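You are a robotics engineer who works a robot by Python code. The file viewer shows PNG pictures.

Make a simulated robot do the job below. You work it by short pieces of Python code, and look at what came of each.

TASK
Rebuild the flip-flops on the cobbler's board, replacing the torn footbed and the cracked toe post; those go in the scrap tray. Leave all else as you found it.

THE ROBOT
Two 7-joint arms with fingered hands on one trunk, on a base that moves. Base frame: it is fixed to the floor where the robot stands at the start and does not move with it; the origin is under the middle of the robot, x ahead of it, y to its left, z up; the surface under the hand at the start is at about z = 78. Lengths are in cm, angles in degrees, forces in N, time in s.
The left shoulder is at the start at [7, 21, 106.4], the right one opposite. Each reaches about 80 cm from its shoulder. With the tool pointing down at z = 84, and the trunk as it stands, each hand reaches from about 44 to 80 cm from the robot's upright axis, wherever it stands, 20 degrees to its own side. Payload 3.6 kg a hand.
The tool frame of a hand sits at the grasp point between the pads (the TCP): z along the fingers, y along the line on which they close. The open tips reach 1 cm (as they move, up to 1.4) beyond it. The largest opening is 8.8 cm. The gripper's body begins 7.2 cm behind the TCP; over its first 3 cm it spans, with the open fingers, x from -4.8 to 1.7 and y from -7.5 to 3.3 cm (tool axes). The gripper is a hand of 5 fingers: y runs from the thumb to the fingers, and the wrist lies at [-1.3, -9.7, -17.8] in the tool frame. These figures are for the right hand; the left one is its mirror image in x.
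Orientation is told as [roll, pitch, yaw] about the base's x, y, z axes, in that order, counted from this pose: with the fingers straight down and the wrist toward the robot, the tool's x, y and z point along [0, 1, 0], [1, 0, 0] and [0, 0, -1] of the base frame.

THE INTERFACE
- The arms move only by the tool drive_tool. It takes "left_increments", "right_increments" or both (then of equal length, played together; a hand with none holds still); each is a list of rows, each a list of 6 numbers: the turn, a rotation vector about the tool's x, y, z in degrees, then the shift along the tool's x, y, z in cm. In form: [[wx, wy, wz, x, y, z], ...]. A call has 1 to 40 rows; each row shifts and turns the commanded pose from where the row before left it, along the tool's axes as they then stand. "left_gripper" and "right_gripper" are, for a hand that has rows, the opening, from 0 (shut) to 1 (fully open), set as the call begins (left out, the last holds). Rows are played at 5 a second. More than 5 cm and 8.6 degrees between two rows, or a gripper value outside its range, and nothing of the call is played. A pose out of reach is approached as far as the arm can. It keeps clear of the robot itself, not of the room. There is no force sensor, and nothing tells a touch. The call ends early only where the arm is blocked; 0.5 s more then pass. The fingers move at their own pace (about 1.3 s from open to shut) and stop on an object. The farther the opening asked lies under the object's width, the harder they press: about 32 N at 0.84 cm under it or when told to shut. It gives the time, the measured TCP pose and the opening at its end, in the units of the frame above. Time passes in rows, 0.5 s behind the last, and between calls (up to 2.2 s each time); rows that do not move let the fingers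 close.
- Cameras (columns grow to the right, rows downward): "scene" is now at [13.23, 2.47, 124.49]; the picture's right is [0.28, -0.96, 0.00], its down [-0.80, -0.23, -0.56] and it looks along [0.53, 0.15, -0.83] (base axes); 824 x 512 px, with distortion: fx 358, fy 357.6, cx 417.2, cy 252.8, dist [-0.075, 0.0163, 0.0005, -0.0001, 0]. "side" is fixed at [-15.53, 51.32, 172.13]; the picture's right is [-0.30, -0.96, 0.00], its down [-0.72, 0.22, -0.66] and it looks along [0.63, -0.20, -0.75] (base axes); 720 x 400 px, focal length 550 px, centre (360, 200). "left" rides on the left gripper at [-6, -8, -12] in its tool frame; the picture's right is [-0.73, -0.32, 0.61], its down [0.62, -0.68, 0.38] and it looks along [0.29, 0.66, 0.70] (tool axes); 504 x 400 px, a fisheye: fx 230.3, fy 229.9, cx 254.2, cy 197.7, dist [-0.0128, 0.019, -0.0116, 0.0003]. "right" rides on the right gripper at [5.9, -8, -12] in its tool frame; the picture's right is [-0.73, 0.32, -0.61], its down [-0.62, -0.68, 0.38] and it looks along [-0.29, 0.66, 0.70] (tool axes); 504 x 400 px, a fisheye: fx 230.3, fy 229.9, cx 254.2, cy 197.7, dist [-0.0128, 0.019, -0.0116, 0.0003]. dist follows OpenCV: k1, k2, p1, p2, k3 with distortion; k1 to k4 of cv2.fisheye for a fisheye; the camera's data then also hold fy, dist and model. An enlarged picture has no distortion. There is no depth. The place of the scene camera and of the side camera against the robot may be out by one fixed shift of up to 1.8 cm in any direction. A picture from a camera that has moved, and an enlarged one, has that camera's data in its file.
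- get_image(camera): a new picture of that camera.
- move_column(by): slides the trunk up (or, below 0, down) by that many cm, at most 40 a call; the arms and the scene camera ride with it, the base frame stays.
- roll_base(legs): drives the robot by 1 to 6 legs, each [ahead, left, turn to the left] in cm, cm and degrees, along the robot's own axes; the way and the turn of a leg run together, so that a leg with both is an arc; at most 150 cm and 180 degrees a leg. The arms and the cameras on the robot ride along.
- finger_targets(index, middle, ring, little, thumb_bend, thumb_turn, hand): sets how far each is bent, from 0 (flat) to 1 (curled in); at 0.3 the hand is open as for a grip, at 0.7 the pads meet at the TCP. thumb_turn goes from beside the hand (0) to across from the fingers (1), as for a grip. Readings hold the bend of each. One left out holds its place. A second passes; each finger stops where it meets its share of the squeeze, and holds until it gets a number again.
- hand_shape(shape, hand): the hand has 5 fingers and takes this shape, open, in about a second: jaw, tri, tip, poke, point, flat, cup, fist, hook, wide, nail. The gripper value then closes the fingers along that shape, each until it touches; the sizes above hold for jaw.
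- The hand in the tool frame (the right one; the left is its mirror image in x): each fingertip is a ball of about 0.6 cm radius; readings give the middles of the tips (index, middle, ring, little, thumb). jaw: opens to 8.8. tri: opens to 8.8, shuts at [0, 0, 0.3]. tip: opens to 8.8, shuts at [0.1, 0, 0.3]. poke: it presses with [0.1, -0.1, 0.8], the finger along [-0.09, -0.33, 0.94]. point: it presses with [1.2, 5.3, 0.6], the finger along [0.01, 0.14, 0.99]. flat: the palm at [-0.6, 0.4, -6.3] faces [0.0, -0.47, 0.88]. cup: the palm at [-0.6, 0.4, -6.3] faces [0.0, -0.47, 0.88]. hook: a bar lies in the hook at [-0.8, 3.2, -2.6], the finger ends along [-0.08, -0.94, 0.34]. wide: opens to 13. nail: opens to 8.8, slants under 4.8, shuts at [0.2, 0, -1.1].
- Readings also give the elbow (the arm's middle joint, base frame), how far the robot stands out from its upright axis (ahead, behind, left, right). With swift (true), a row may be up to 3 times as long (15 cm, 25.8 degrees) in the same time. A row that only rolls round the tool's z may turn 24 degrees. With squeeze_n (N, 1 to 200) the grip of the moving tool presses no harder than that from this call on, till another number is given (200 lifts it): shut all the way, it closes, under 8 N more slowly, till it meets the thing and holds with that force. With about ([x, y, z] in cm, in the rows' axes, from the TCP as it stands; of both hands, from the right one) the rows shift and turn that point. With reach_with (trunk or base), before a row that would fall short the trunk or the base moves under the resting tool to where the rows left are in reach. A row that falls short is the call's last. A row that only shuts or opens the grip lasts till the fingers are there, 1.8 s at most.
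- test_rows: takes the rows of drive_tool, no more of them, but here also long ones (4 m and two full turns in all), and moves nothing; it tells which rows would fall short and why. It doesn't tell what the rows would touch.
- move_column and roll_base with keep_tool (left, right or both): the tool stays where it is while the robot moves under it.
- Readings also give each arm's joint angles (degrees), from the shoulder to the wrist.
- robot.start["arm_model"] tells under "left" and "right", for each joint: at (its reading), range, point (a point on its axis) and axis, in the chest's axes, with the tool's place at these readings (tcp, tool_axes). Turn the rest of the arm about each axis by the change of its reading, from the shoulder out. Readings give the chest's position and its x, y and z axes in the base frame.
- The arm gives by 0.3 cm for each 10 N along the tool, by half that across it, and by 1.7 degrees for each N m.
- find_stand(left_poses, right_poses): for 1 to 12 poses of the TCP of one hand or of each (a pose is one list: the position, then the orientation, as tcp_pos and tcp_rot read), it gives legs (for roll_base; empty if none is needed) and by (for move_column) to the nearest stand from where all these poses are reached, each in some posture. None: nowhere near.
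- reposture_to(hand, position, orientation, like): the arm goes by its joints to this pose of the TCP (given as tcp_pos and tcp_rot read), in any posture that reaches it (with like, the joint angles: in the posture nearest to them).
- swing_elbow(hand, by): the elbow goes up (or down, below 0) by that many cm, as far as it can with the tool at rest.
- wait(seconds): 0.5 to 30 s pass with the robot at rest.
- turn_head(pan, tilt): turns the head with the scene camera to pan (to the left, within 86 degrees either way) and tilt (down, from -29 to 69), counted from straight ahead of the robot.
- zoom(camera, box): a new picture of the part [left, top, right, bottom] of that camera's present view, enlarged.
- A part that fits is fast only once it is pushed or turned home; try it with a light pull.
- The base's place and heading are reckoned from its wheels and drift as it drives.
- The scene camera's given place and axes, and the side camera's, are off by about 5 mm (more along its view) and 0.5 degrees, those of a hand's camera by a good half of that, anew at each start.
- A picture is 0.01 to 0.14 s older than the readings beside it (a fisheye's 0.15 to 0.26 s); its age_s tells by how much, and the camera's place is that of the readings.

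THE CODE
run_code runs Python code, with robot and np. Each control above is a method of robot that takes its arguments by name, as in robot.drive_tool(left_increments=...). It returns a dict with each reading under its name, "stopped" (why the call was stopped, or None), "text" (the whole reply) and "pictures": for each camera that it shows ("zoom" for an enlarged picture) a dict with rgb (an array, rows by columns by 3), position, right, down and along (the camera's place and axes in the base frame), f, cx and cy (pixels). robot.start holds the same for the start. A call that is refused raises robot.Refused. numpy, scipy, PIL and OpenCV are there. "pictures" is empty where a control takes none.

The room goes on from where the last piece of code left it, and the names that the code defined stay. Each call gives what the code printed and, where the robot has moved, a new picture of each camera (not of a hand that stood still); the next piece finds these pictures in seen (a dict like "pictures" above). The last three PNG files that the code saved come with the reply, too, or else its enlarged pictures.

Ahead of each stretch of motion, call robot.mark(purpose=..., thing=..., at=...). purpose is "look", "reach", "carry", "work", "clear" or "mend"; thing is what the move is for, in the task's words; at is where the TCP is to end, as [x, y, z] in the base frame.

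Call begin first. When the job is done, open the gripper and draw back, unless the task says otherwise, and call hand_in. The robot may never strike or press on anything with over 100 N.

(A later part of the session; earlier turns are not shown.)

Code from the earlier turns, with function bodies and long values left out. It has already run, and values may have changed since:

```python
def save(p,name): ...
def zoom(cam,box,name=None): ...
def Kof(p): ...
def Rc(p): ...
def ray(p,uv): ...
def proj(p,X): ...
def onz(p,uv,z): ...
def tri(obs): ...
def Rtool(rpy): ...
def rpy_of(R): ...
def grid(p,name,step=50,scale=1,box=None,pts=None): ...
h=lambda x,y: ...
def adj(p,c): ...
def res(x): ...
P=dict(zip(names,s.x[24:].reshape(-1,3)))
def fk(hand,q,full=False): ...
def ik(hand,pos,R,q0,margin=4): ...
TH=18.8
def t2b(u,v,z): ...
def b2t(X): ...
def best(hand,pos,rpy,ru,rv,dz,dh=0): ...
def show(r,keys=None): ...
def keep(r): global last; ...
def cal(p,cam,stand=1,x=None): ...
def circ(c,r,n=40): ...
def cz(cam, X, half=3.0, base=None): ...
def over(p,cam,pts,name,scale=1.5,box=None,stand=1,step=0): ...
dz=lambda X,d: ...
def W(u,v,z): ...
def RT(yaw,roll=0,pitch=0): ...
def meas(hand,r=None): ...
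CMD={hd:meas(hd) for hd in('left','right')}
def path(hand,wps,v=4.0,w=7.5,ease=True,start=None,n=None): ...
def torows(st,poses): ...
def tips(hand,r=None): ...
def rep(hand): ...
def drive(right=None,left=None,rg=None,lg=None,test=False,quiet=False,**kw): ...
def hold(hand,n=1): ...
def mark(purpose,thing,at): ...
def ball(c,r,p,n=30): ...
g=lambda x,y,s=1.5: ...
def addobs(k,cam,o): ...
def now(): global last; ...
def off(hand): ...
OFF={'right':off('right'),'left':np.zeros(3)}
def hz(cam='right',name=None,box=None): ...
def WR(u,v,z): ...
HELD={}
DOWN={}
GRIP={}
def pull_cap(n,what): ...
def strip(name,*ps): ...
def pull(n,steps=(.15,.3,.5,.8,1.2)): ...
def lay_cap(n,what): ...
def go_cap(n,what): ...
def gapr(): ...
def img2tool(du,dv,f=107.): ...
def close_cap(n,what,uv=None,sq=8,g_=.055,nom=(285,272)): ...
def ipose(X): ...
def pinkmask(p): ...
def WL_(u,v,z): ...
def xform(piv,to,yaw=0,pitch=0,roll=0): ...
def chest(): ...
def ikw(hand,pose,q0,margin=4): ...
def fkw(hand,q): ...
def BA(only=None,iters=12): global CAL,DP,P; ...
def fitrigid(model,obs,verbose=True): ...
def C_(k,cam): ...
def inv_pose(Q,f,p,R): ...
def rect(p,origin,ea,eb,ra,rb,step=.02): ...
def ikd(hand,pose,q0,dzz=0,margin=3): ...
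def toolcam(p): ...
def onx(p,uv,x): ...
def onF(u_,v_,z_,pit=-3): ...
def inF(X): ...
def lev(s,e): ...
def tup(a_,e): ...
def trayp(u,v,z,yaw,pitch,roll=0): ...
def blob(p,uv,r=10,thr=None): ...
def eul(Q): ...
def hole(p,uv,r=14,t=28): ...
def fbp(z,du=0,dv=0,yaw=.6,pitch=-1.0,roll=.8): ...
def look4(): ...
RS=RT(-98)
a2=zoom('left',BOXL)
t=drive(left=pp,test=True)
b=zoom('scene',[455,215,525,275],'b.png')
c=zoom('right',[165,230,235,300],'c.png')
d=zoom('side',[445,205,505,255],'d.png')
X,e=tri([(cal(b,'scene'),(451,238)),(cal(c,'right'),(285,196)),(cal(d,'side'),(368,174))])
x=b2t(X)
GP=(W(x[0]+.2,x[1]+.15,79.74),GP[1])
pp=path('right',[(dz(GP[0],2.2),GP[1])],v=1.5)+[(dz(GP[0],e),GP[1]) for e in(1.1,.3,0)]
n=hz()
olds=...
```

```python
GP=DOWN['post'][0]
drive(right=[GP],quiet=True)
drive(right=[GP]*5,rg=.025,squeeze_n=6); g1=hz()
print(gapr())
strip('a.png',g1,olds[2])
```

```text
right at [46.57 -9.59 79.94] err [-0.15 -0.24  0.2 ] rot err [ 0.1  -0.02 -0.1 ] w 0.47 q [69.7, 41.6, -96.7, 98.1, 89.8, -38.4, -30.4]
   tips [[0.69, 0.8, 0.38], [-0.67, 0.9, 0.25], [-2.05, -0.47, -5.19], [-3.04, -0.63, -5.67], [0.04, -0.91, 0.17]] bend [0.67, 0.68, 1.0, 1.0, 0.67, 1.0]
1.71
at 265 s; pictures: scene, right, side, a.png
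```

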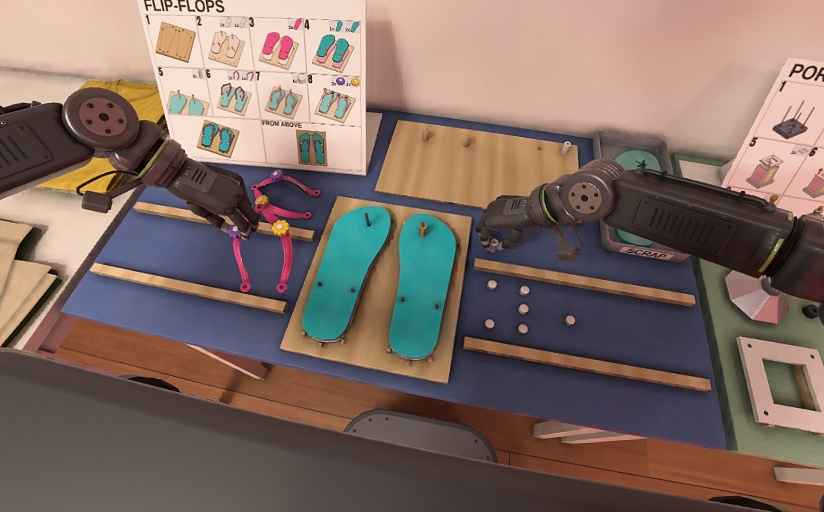

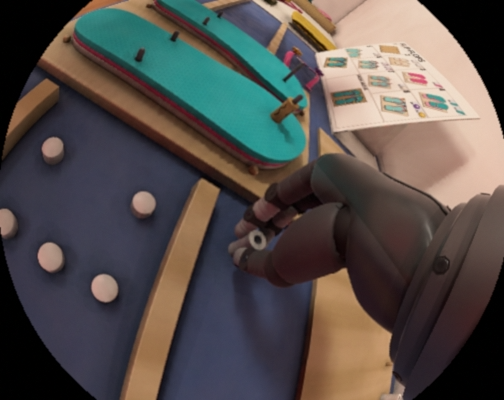

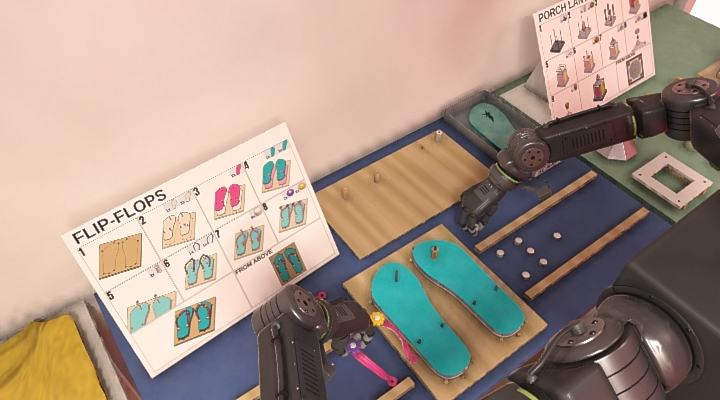

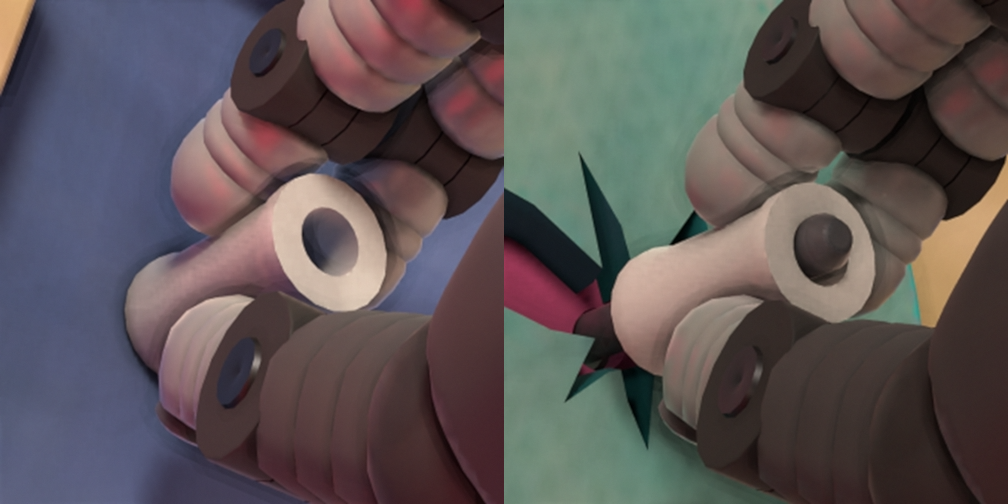

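```python
R80=RT(80); mark('carry','left toe post',W(45.6,12.8,83))
pp=path('right',[(dz(GP[0],3),None),(W(46.5,-6,87.6),None),(W(46,9,88.4),None),(W(45.8,12.9,87.5),None)],v=3.4)+[(W(45.8,12.9,86.85),R80)]
drive(right=pp)
BOXP=[185,205,285,305]
a=hz(box=BOXP); b=zoom('scene',[340,185,400,235],'b.png'); d=zoom('side',[370,245,425,295],'d.png'); l=cz('left',W(45.5,12.85,85),3.5); strip('a.png',a,l)
```

```text
right at [45.57 12.8  87.02] err [-0.23 -0.1   0.17] rot err [ 0.1  -0.02 -0.1 ] w 0.68 q [77.7, 7.5, -95.1, 85.1, 78.7, -45.2, -1.0]
   tips [[0.78, 0.79, 0.31], [-0.78, 0.7, 0.23], [-2.02, -0.37, -5.38], [-2.97, -0.49, -5.88], [0.02, -1.04, 0.22]] bend [0.68, 0.69, 1.0, 1.0, 0.67, 1.0]
at 268 s; pictures: scene, right, side, b.png, d.png, a.png
```

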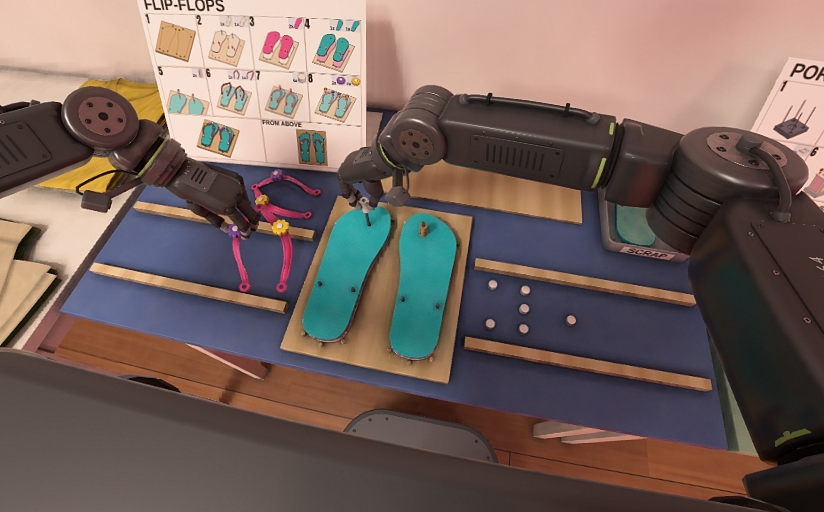

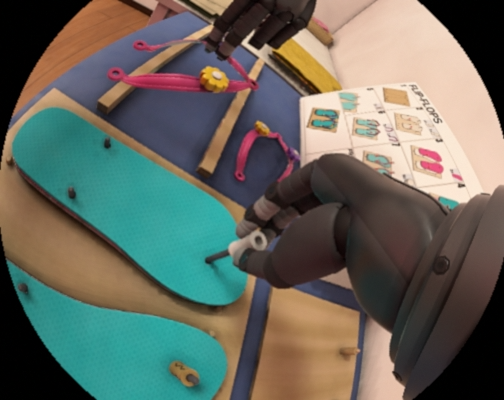

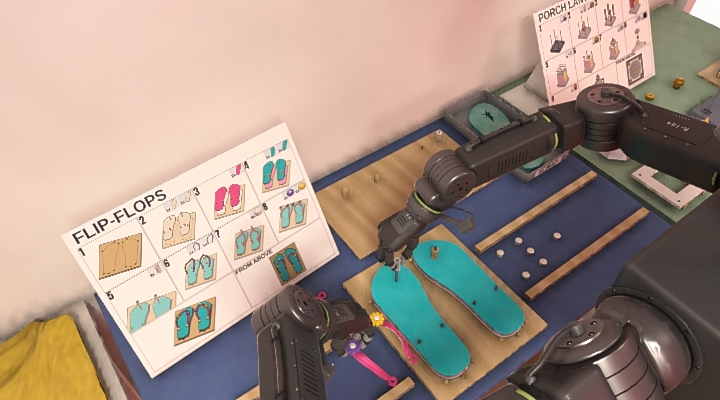

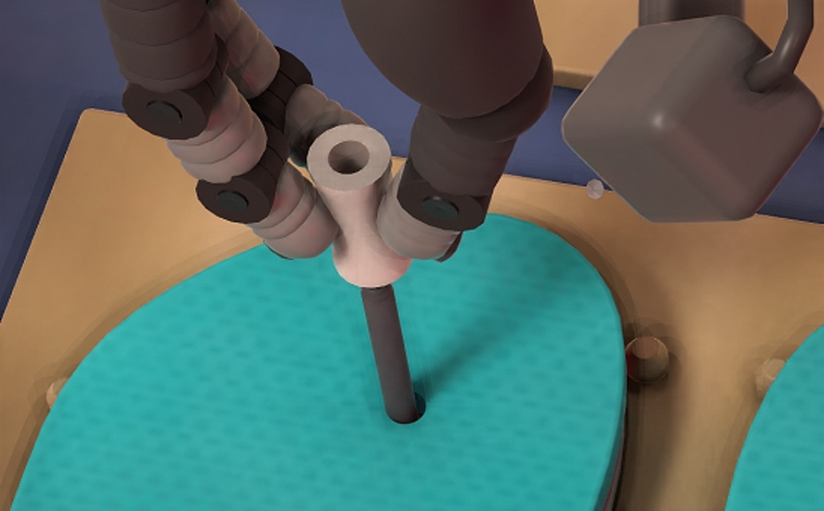

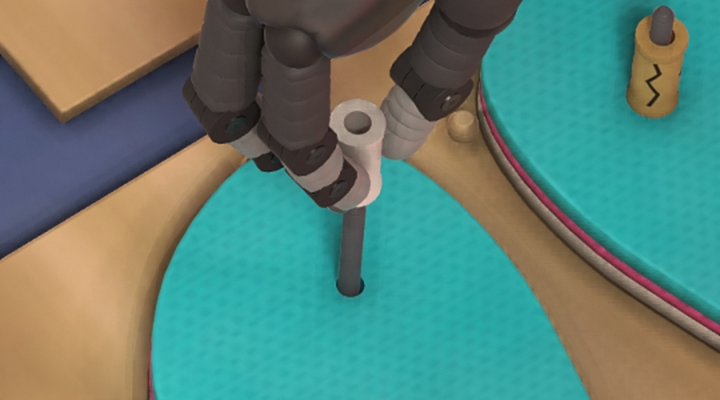

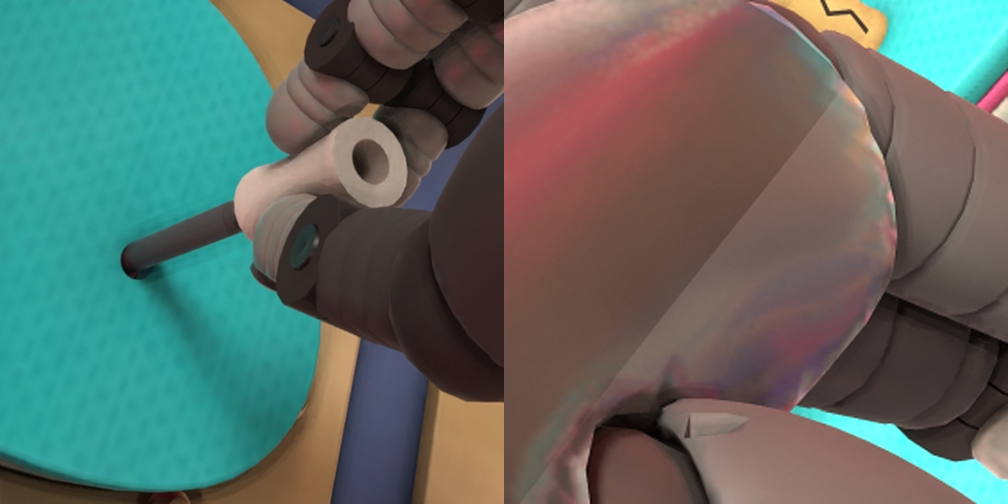

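```python
drive(right=[(W(45.8,12.92,z_),R80) for z_ in(86.55,86.25,85.9,85.3,84.5,83.7,83.1,82.8,82.7)])
a=hz(box=BOXP); b=zoom('scene',[340,195,400,245],'b.png'); d=zoom('side',[370,245,425,295],'d.png'); strip('a.png',a)
```

```text
right at [45.55 12.84 82.84] err [-0.25 -0.08  0.14] rot err [ 0.1  -0.02 -0.1 ] w 0.74 q [73.3, 6.2, -97.6, 80.7, 76.9, -41.2, -3.6]
   tips [[0.78, 0.79, 0.31], [-0.78, 0.7, 0.23], [-2.14, -0.47, -5.31], [-2.97, -0.49, -5.88], [0.02, -1.04, 0.22]] bend [0.69, 0.7, 1.0, 1.0, 0.67, 1.0]
at 271 s; pictures: scene, right, side, b.png, d.png, a.png
```

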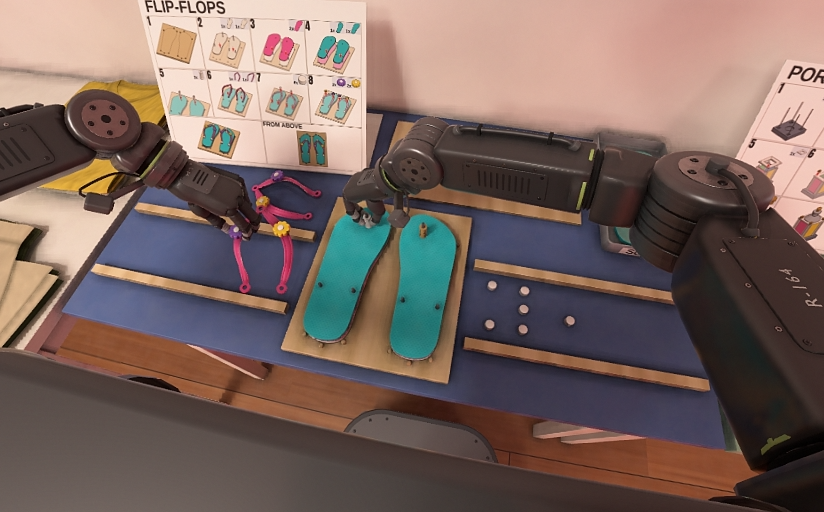

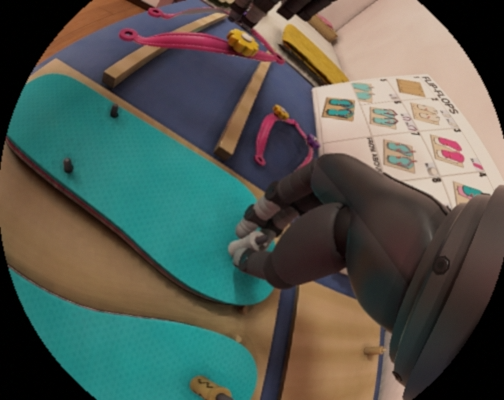

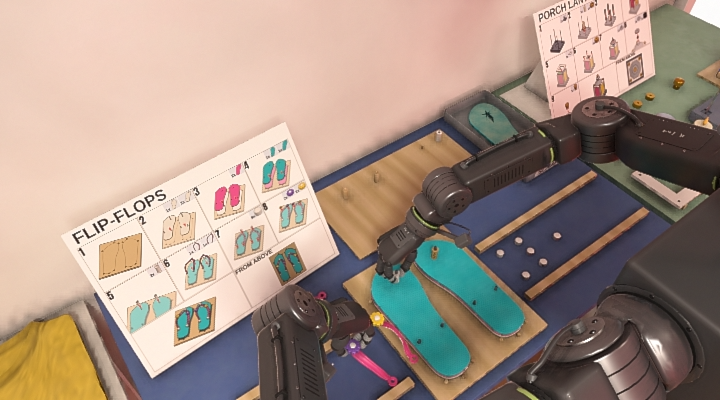

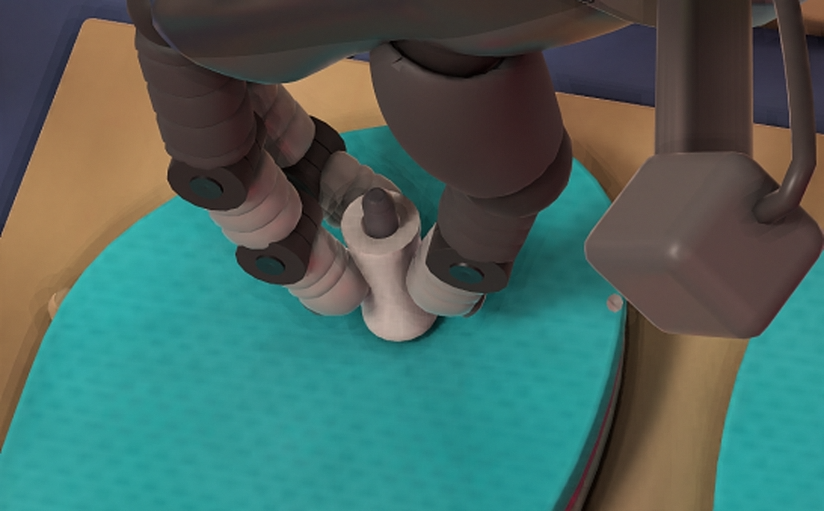

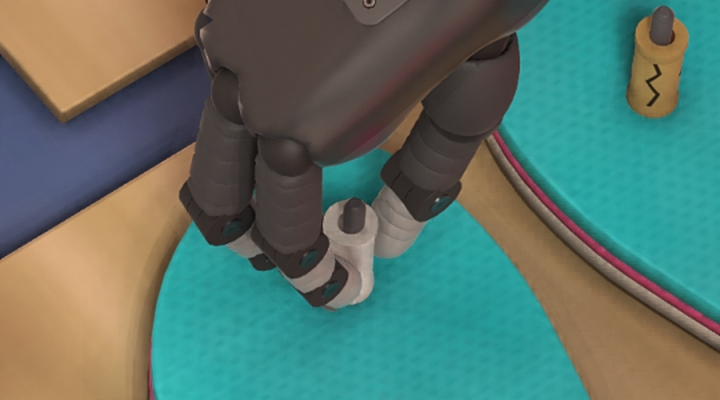

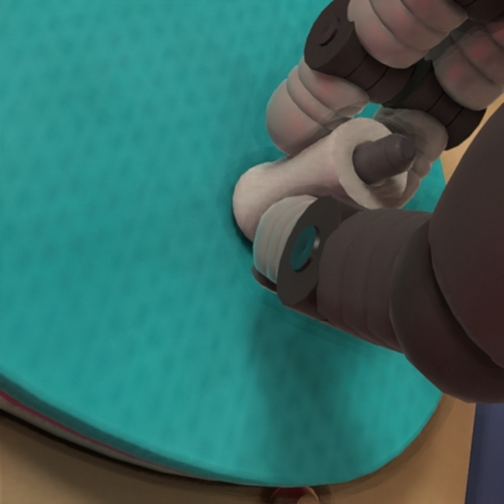

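```python
p,R=CMD['right']
mark('clear','left toe post',dz(p+OFF['right'],1))
drive(right=[(p,R),(dz(p,.15),R),(dz(p,.9),R)],rg=.3,quiet=True)
GC=W(45.72,3.26,82.85); mark('reach','cracked toe post',GC+OFF['right'])
pp=path('right',[(dz(p,3.6),None),(W(45.76,8,87.4),None),(dz(GC,3.4),None),(dz(GC,1.1),None)],v=2.6,ease=False)+[(dz(GC,.3),R80),(GC,R80)]
drive(right=pp); n=hz(name='a.png'); b=zoom('scene',[340,195,450,255],'b.png')
```

```text
right at [45.56  3.24 82.97] err [-0.16 -0.02  0.12] rot err [ 0.1  -0.02 -0.1 ] w 2.52 q [73.4, 23.4, -97.3, 95.0, 78.0, -40.9, -7.8]
   tips [[0.79, 1.94, 0.33], [-0.72, 1.91, 0.28], [-2.09, -0.6, -4.75], [-3.09, -0.68, -5.22], [0.03, -2.03, 0.32]] bend [0.58, 0.58, 0.95, 0.97, 0.59, 1.0]
at 275 s; pictures: scene, right, side, a.png, b.png
```

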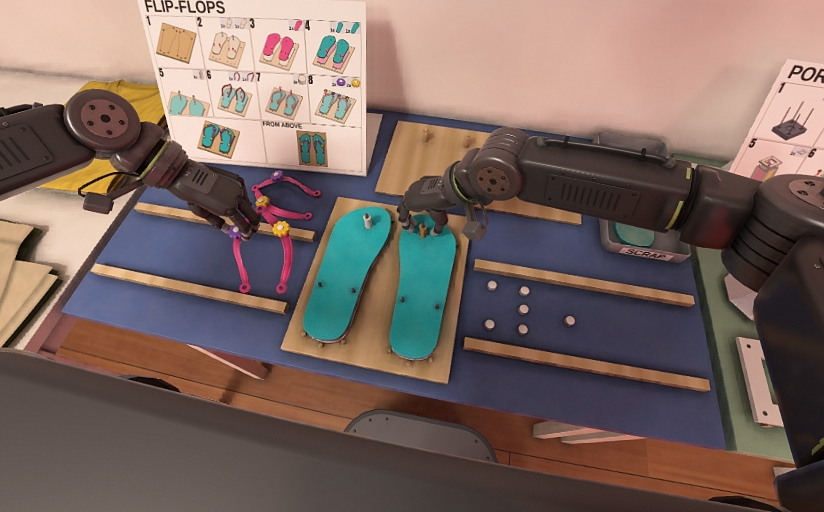

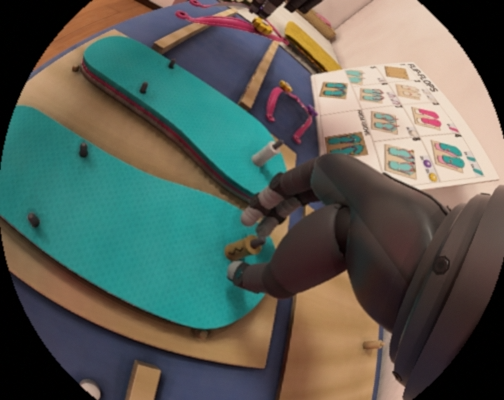

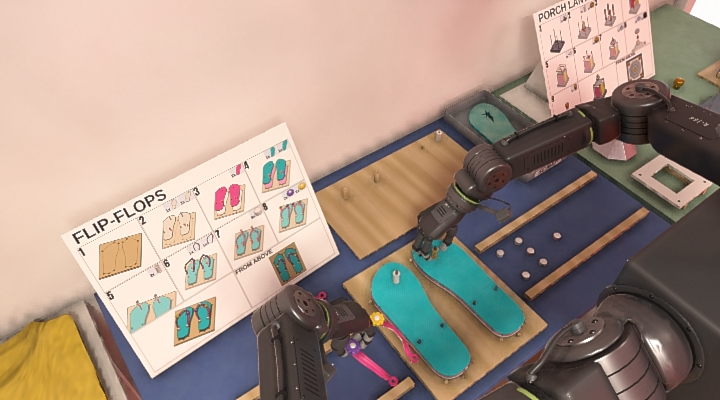

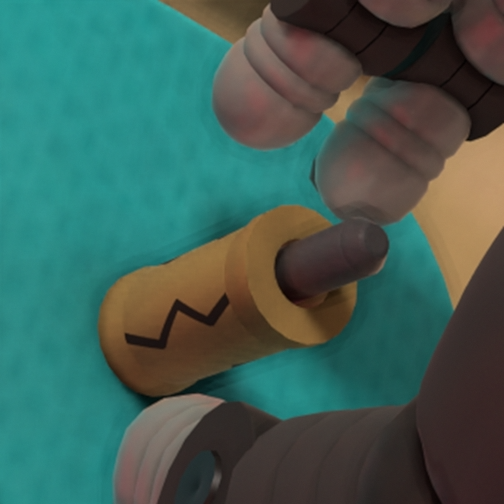

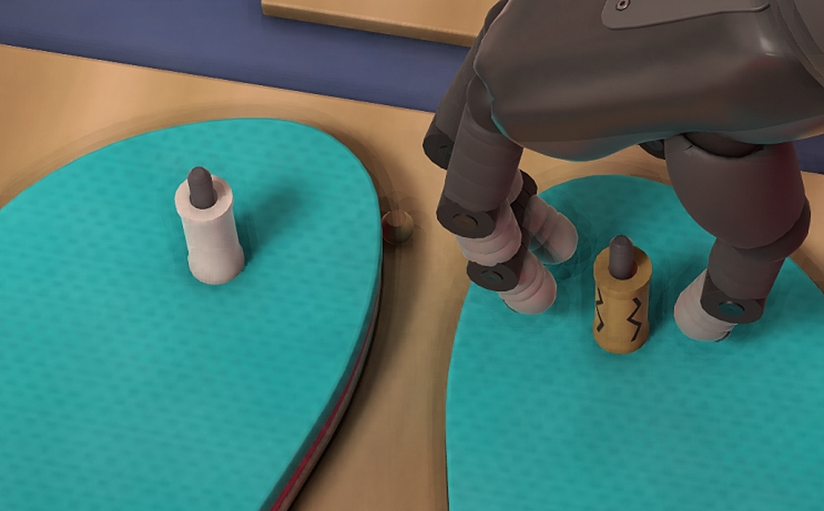

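```python
GC2=GC+R80@img2tool(301-314,275-252); print(b2t(GC2))
drive(right=[(GC2,R80)]*6,rg=.025,squeeze_n=6); g1=hz(); GRIP['Rpost']=(CMD['right'],dict(last),g1)
mark('carry','cracked toe post',W(58,-41.2,80.2))
drive(right=[(dz(GC2,e),R80) for e in(.4,1.1,2,3,4,4.7)],quiet=True); g2=hz(); strip('a.png',g1,g2); print(gapr())
```

```text
[45.64  2.93 82.85]
right at [45.45  2.85 82.95] err [-0.19 -0.08  0.1 ] rot err [ 0.1  -0.02 -0.1 ] w 1.02 q [73.3, 23.9, -97.3, 95.3, 78.0, -40.8, -8.1]
   tips [[0.7, 1.02, 0.37], [-0.72, 1.05, 0.29], [-2.13, -0.54, -5.22], [-3.03, -0.57, -5.78], [0.0, -0.88, 0.15]] bend [0.66, 0.67, 1.0, 1.0, 0.65, 1.0]
1.75
at 278 s; pictures: scene, right, side, a.png
```

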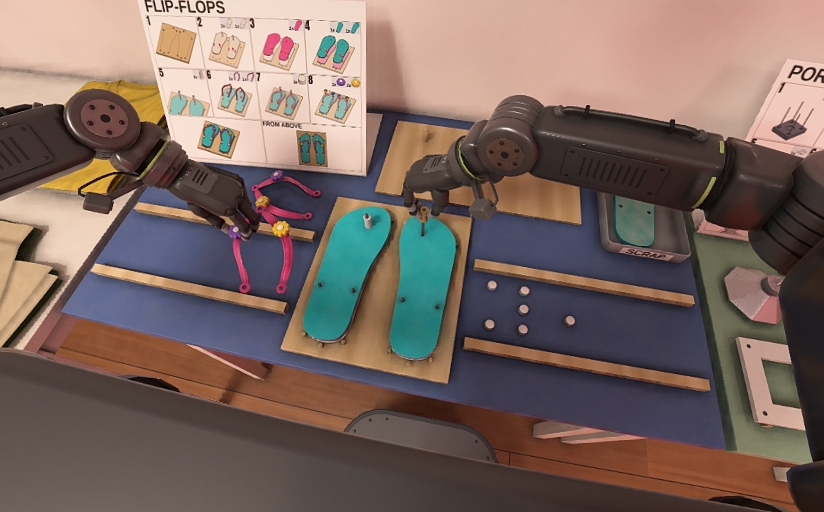

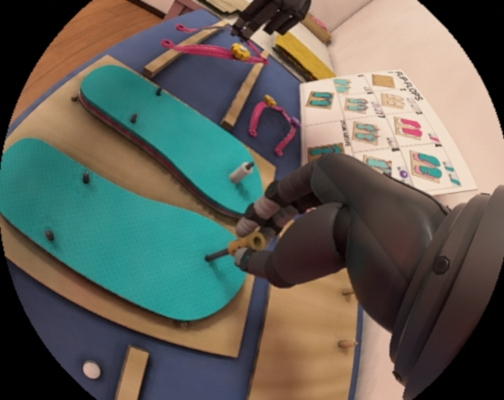

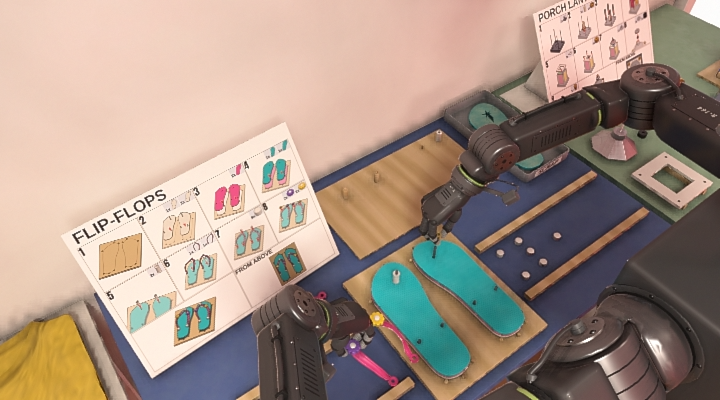

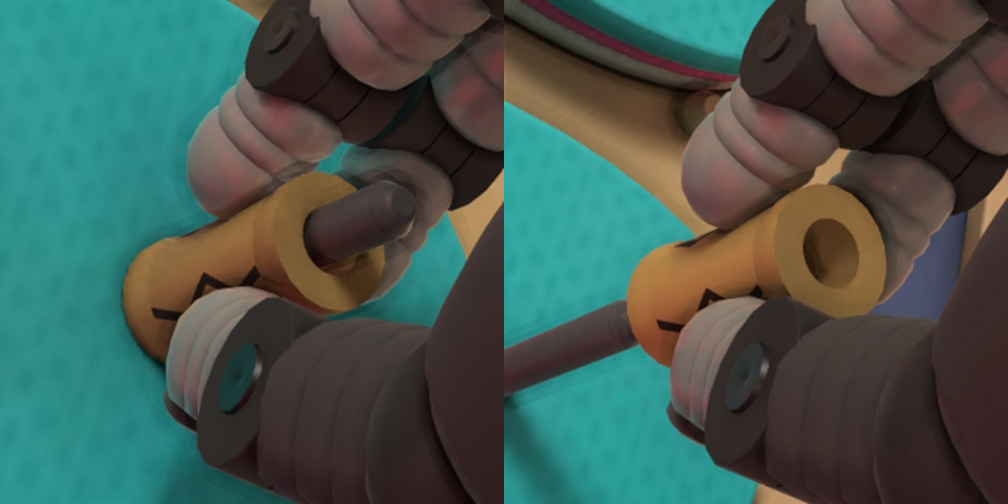

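```python
b=zoom('scene',[590,185,700,270]); pc=cal(b,'scene')
im=rect(pc,W(0,0,78.75),t2b(np.array([-1.,0,0])) if False else W(-1,0,0),W(0,-1,0),(-64,-48),(27,47),.025)
imr=rect(pc,W(0,0,78.1),W(-1,0,0),W(0,-1,0),(-64,-48),(27,47),.025)
strip('a.png',im,imr)
R10=RT(12)
tp=path('right',[(WR(47,-3,88.2),RT(74)),(WR(56,-33,86.8),RT(24)),(WR(58,-41.1,83.6),R10)],v=4)
print(len(tp)); drive(right=tp+[(WR(58,-41.1,80.3),R10)],test=True)
```

```text
13
every row is in reach
right fingertips at the last pose, as now bent (base frame): [[68.5, -19.1, 80.0], [69.2, -20.4, 79.9], [68.7, -22.3, 85.6], [69.2, -23.1, 86.0], [67.4, -20.8, 80.1]]
at 278 s; pictures: scene, side, a.png
```

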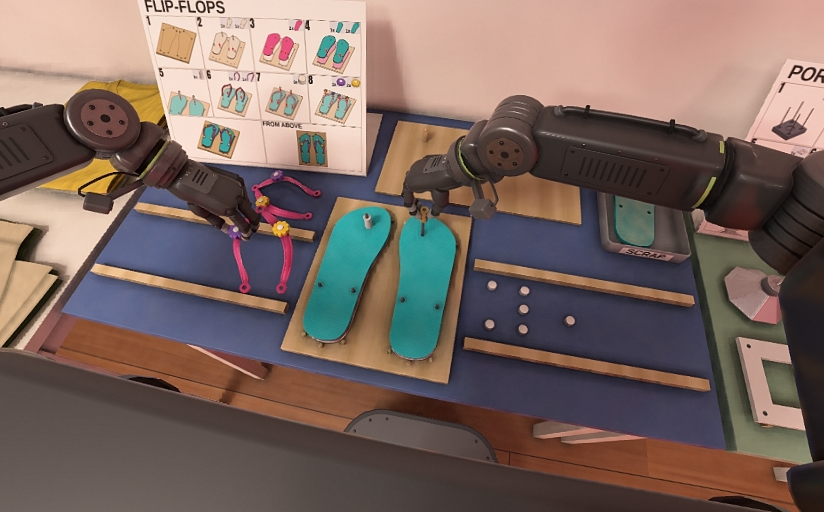

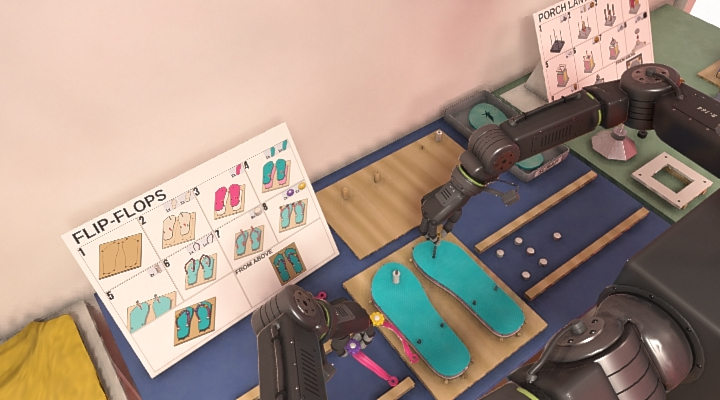

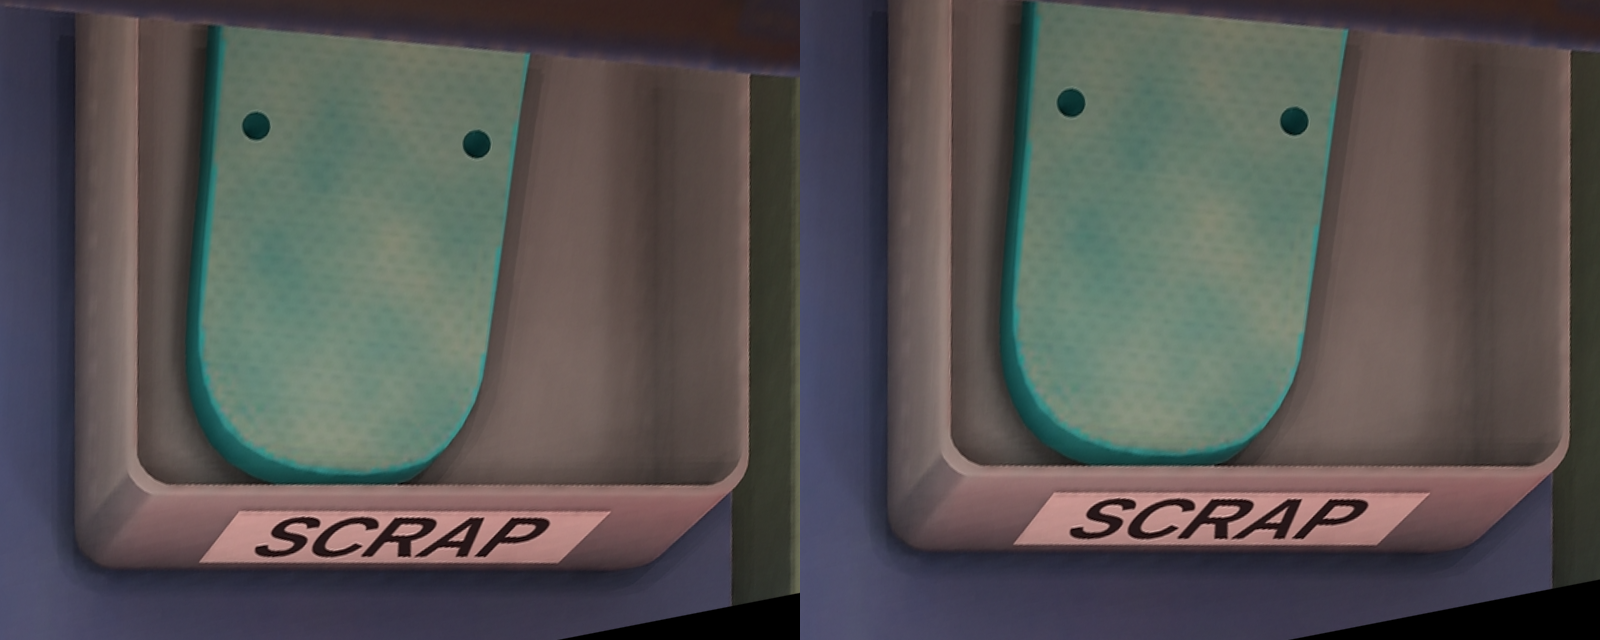

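```python
R10=RT(10)
tp=path('right',[(WR(46.6,-3,88.2),RT(73)),(WR(55,-33,86.8),RT(23)),(WR(57,-41.1,83.4),R10)],v=4)
drive(right=tp+[(WR(57,-41.1,z_),R10) for z_ in(81.9,80.9,80.4,80.2)])
a=hz(box=BOXP,name='a.png'); b=zoom('scene',[590,165,700,270],'b.png')
```

```text
right at [ 56.94 -41.16  80.29] err [-0.26 -0.21  0.24] rot err [ 0.23 -0.16  0.  ] w 0.65 q [69.2, 64.2, -94.9, 81.6, 72.5, -29.0, 17.7]
   tips [[0.71, 0.78, 0.28], [-0.59, 0.93, 0.3], [-2.06, -0.38, -5.43], [-3.03, -0.48, -5.81], [-0.04, -0.9, 0.23]] bend [0.68, 0.67, 1.0, 1.0, 0.67, 1.0]
at 282 s; pictures: scene, right, side, a.png, b.png
```

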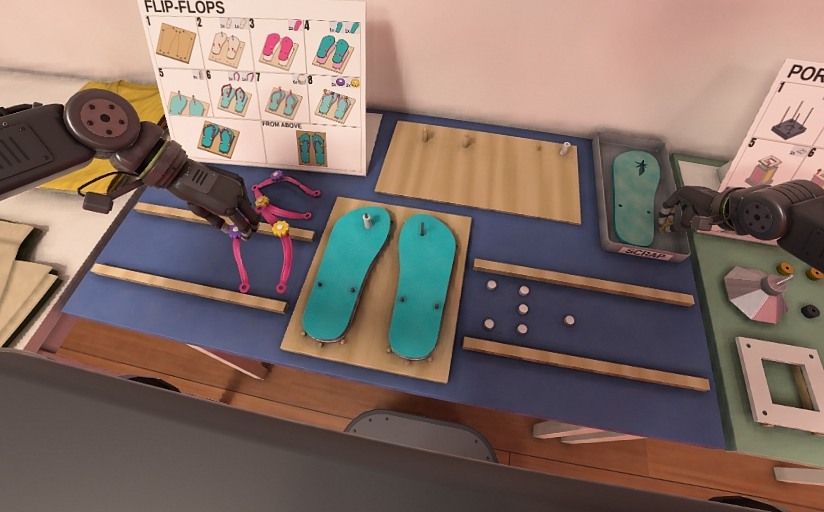

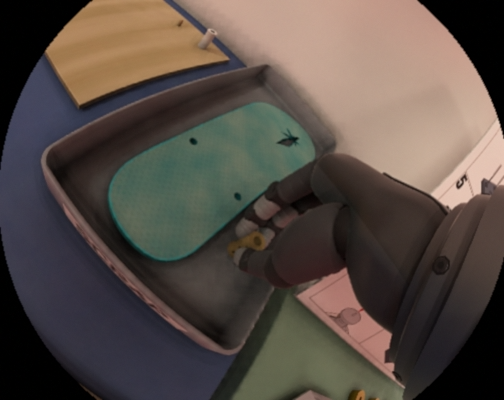

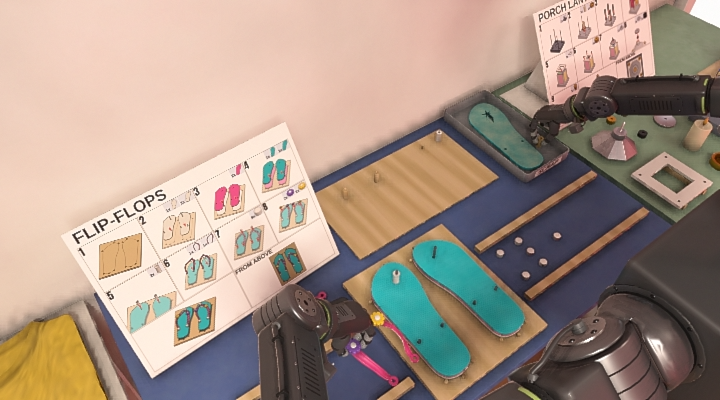

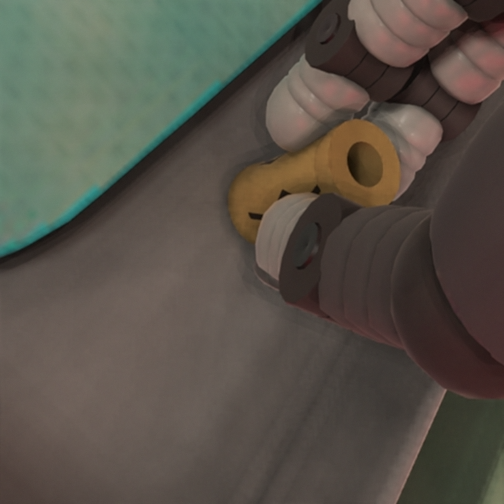

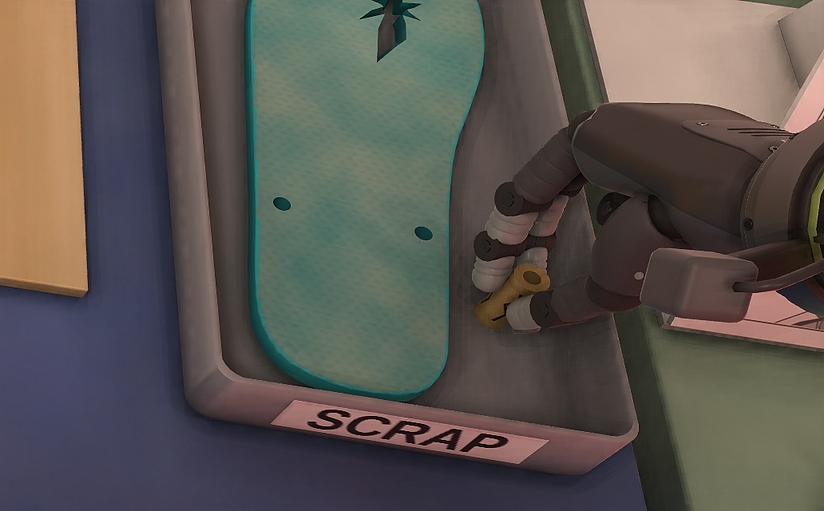

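```python
b=zoom('scene',[535,125,595,175],'b.png'); c=zoom('right',[175,10,235,70],'c.png'); d=zoom('side',[410,115,470,160],'d.png')
for p_,cam in((b,'scene'),(c,'right'),(d,'side')): print(proj(cal(p_,cam),P['post']))
for yaw,pit in((0,0),(5,0),(10,0),(10,-5),(20,-5)):
    t=robot.test_rows(right_increments=torows(CMD['right'],[(WR(57,-41,86),R10),(WR(73.07,-22.41,85),RT(yaw,0,pit)),(WR(73.07,-22.41,80.7),RT(yaw,0,pit))])); print(yaw,pit,t['text'][:200].split('\n')[0])
```

```text
[[432.26 197.65]]
[[319.65 233.01]]
[[348.2 150.7]]
0 0 every row is in reach
5 0 every row is in reach
10 0 every row is in reach
10 -5 every row is in reach
20 -5 every row is in reach
at 282 s; pictures: scene, side, b.png, c.png, d.png
```

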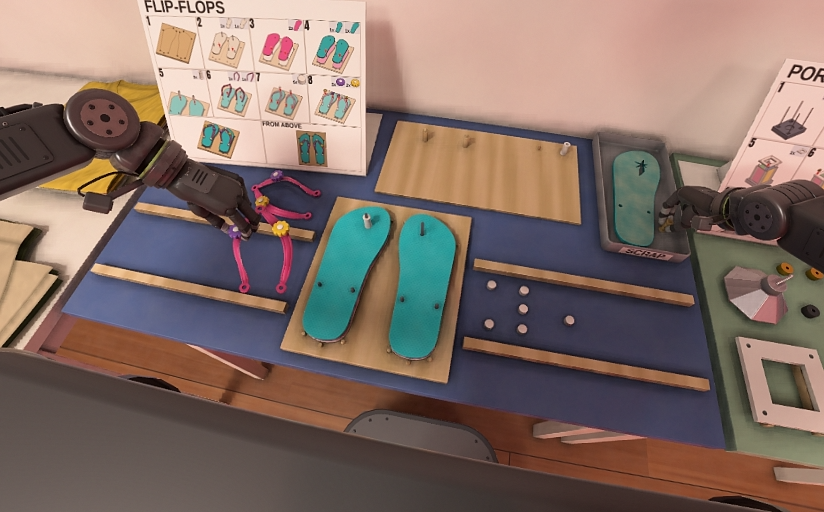

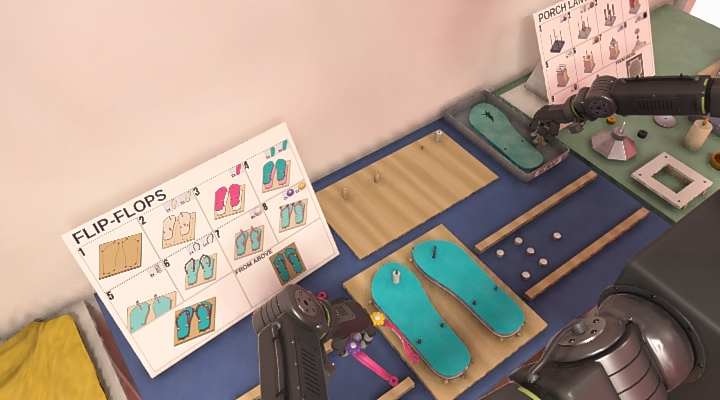

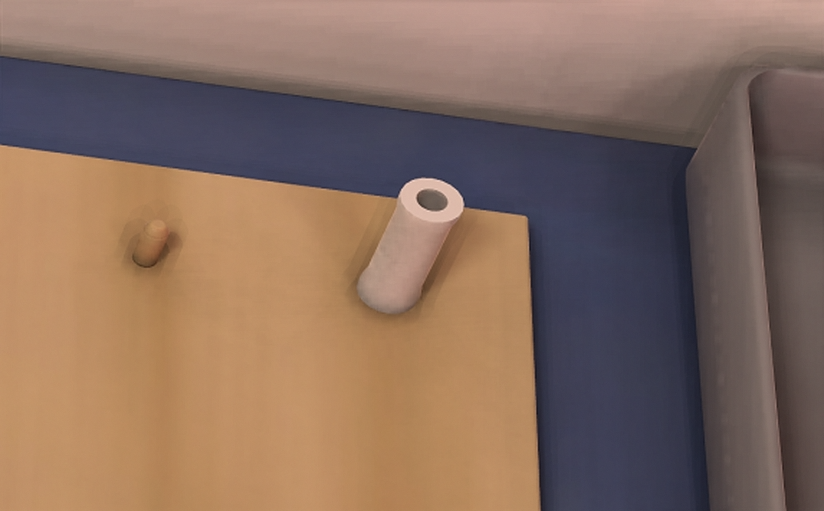

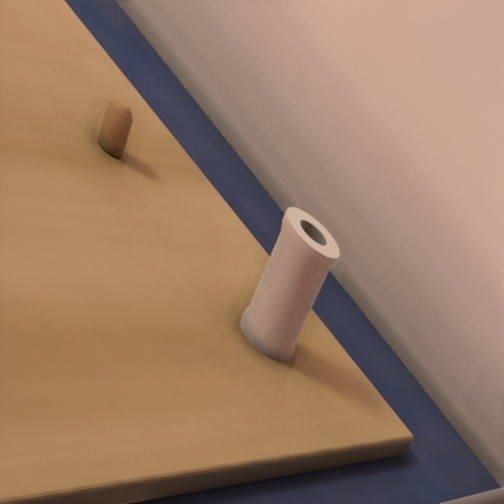

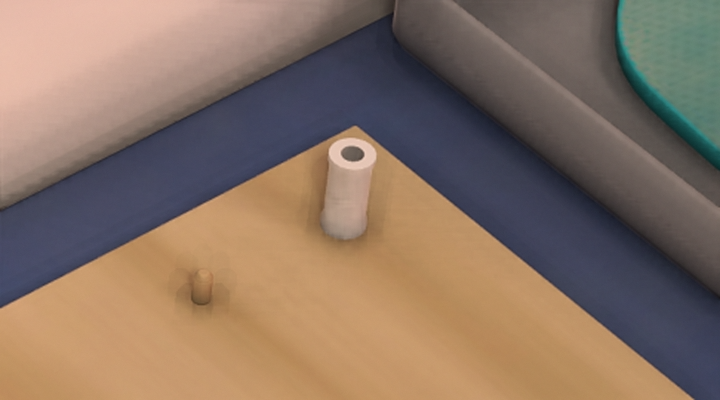

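```python
X,e=tri([(cal(b,'scene'),(432,200)),(cal(c,'right'),(313,234)),(cal(d,'side'),(352,154))]); print(b2t(X),e); x=b2t(X)
p,R=CMD['right']; mark('clear','cracked toe post',dz(p+OFF['right'],1))
drive(right=[(dz(p,-.15),R),(dz(p,-.15),R),(dz(p,.1),R),(dz(p,1),R)],rg=.3,quiet=True)
R5=RT(5); GQ=W(x[0]+.3,x[1]+.2,80.5); mark('reach','spare toe post',GQ+OFF['right'])
pp=path('right',[(dz(p,3.8),None),(WR(62,-35,85.6),None),(WR(72,-23.6,85),R5),(dz(GQ,2),R5)],v=3.6,ease=False)+[(dz(GQ,e),R5) for e in(1,.3,0)]
t=drive(right=pp,test=True)
if 'every row' in t['text']:
    drive(right=pp); n=hz(name='a.png'); b=zoom('scene',[535,115,705,265],'b.png')
```

```text
[ 72.91 -22.41  81.22] [0.06 0.06 0.02]
every row is in reach
right fingertips at the last pose, as now bent (base frame): [[77.7, 3.9, 80.4], [78.3, 2.5, 80.4], [76.6, 0.2, 85.4], [76.9, -0.7, 85.9], [74.4, 1.6, 80.5]]
right at [ 73.   -22.29  80.7 ] err [-0.21 -0.07  0.2 ] rot err [ 0.01 -0.1  -0.2 ] w 2.75 q [71.8, 15.2, -87.4, 29.5, 72.6, -37.3, 16.6]
   tips [[0.76, 1.91, 0.32], [-0.71, 1.87, 0.31], [-2.12, -0.58, -4.68], [-3.16, -0.64, -5.16], [-0.01, -2.05, 0.2]] bend [0.58, 0.58, 0.95, 0.96, 0.57, 1.0]
at 287 s; pictures: scene, right, side, a.png, b.png
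```

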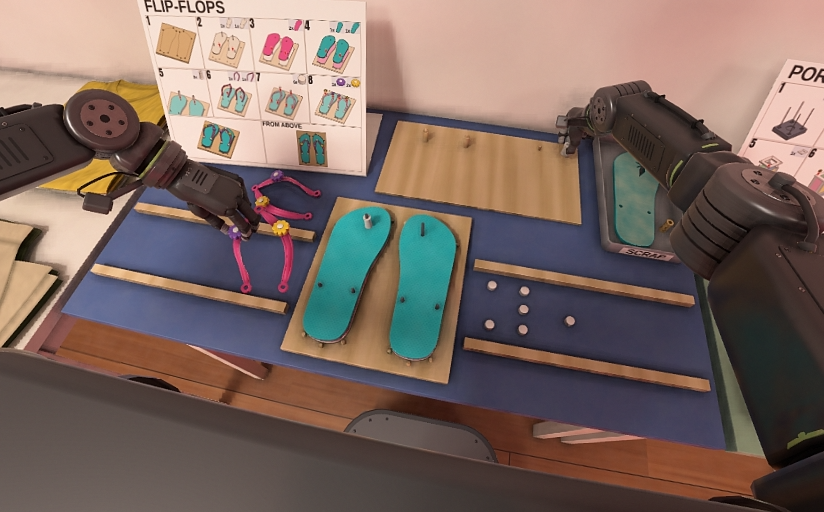

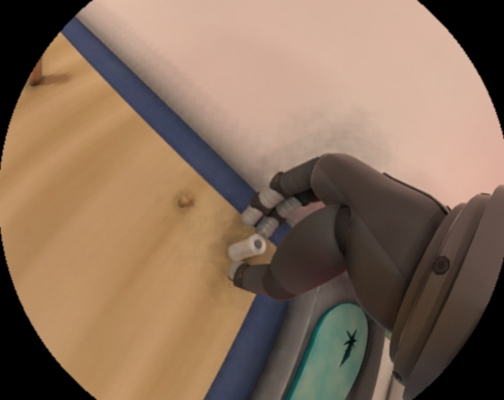

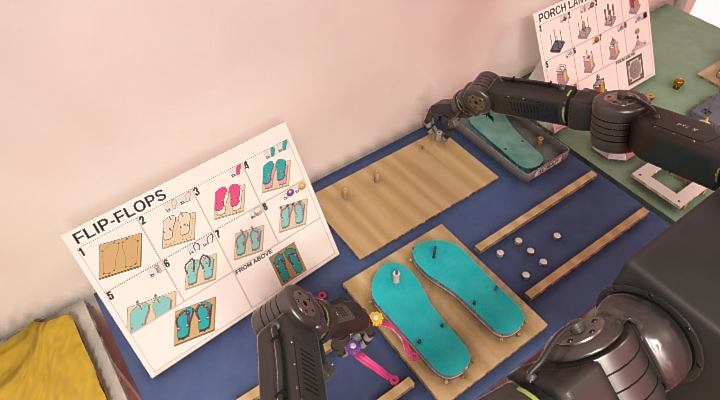

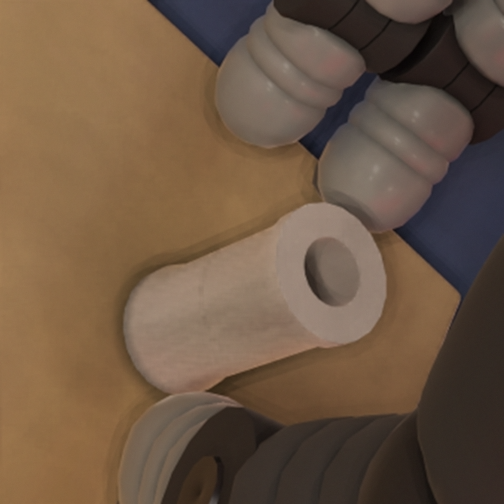

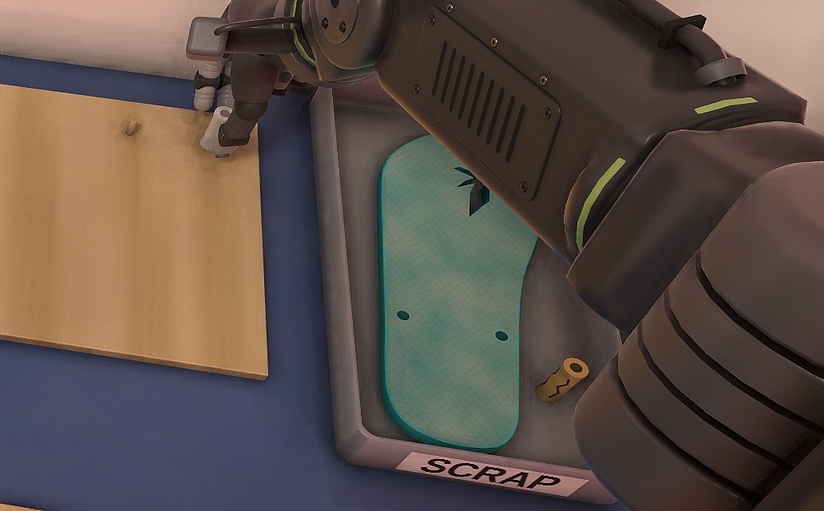

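```python
GQ2=GQ+R5@img2tool(331-319,272-251)*.9; print(b2t(GQ2-GQ))
drive(right=[(GQ2,R5)]*6,rg=.025,squeeze_n=6); g1=hz(); GRIP['spare']=(CMD['right'],dict(last),g1)
mark('carry','spare toe post',W(45.5,3.1,83))
drive(right=[(dz(GQ2,e),R5) for e in(.3,.8,1.5,2.4)],quiet=True); g2=hz(); strip('a.png',g1,g2); print(gapr())
```

```text
[-0.08 -0.19  0.  ]
right at [ 73.04 -22.45  80.71] err [-0.09 -0.05  0.21] rot err [-0.08 -0.21 -0.2 ] w 0.72 q [71.8, 16.1, -87.7, 31.0, 72.0, -37.3, 17.7]
   tips [[0.75, 0.79, 0.4], [-0.71, 0.71, 0.26], [-2.05, -0.57, -5.05], [-2.92, -0.7, -5.51], [0.15, -1.06, 0.17]] bend [0.68, 0.68, 0.98, 0.99, 0.65, 1.0]
1.6300000000000001
at 290 s; pictures: scene, right, side, a.png
```

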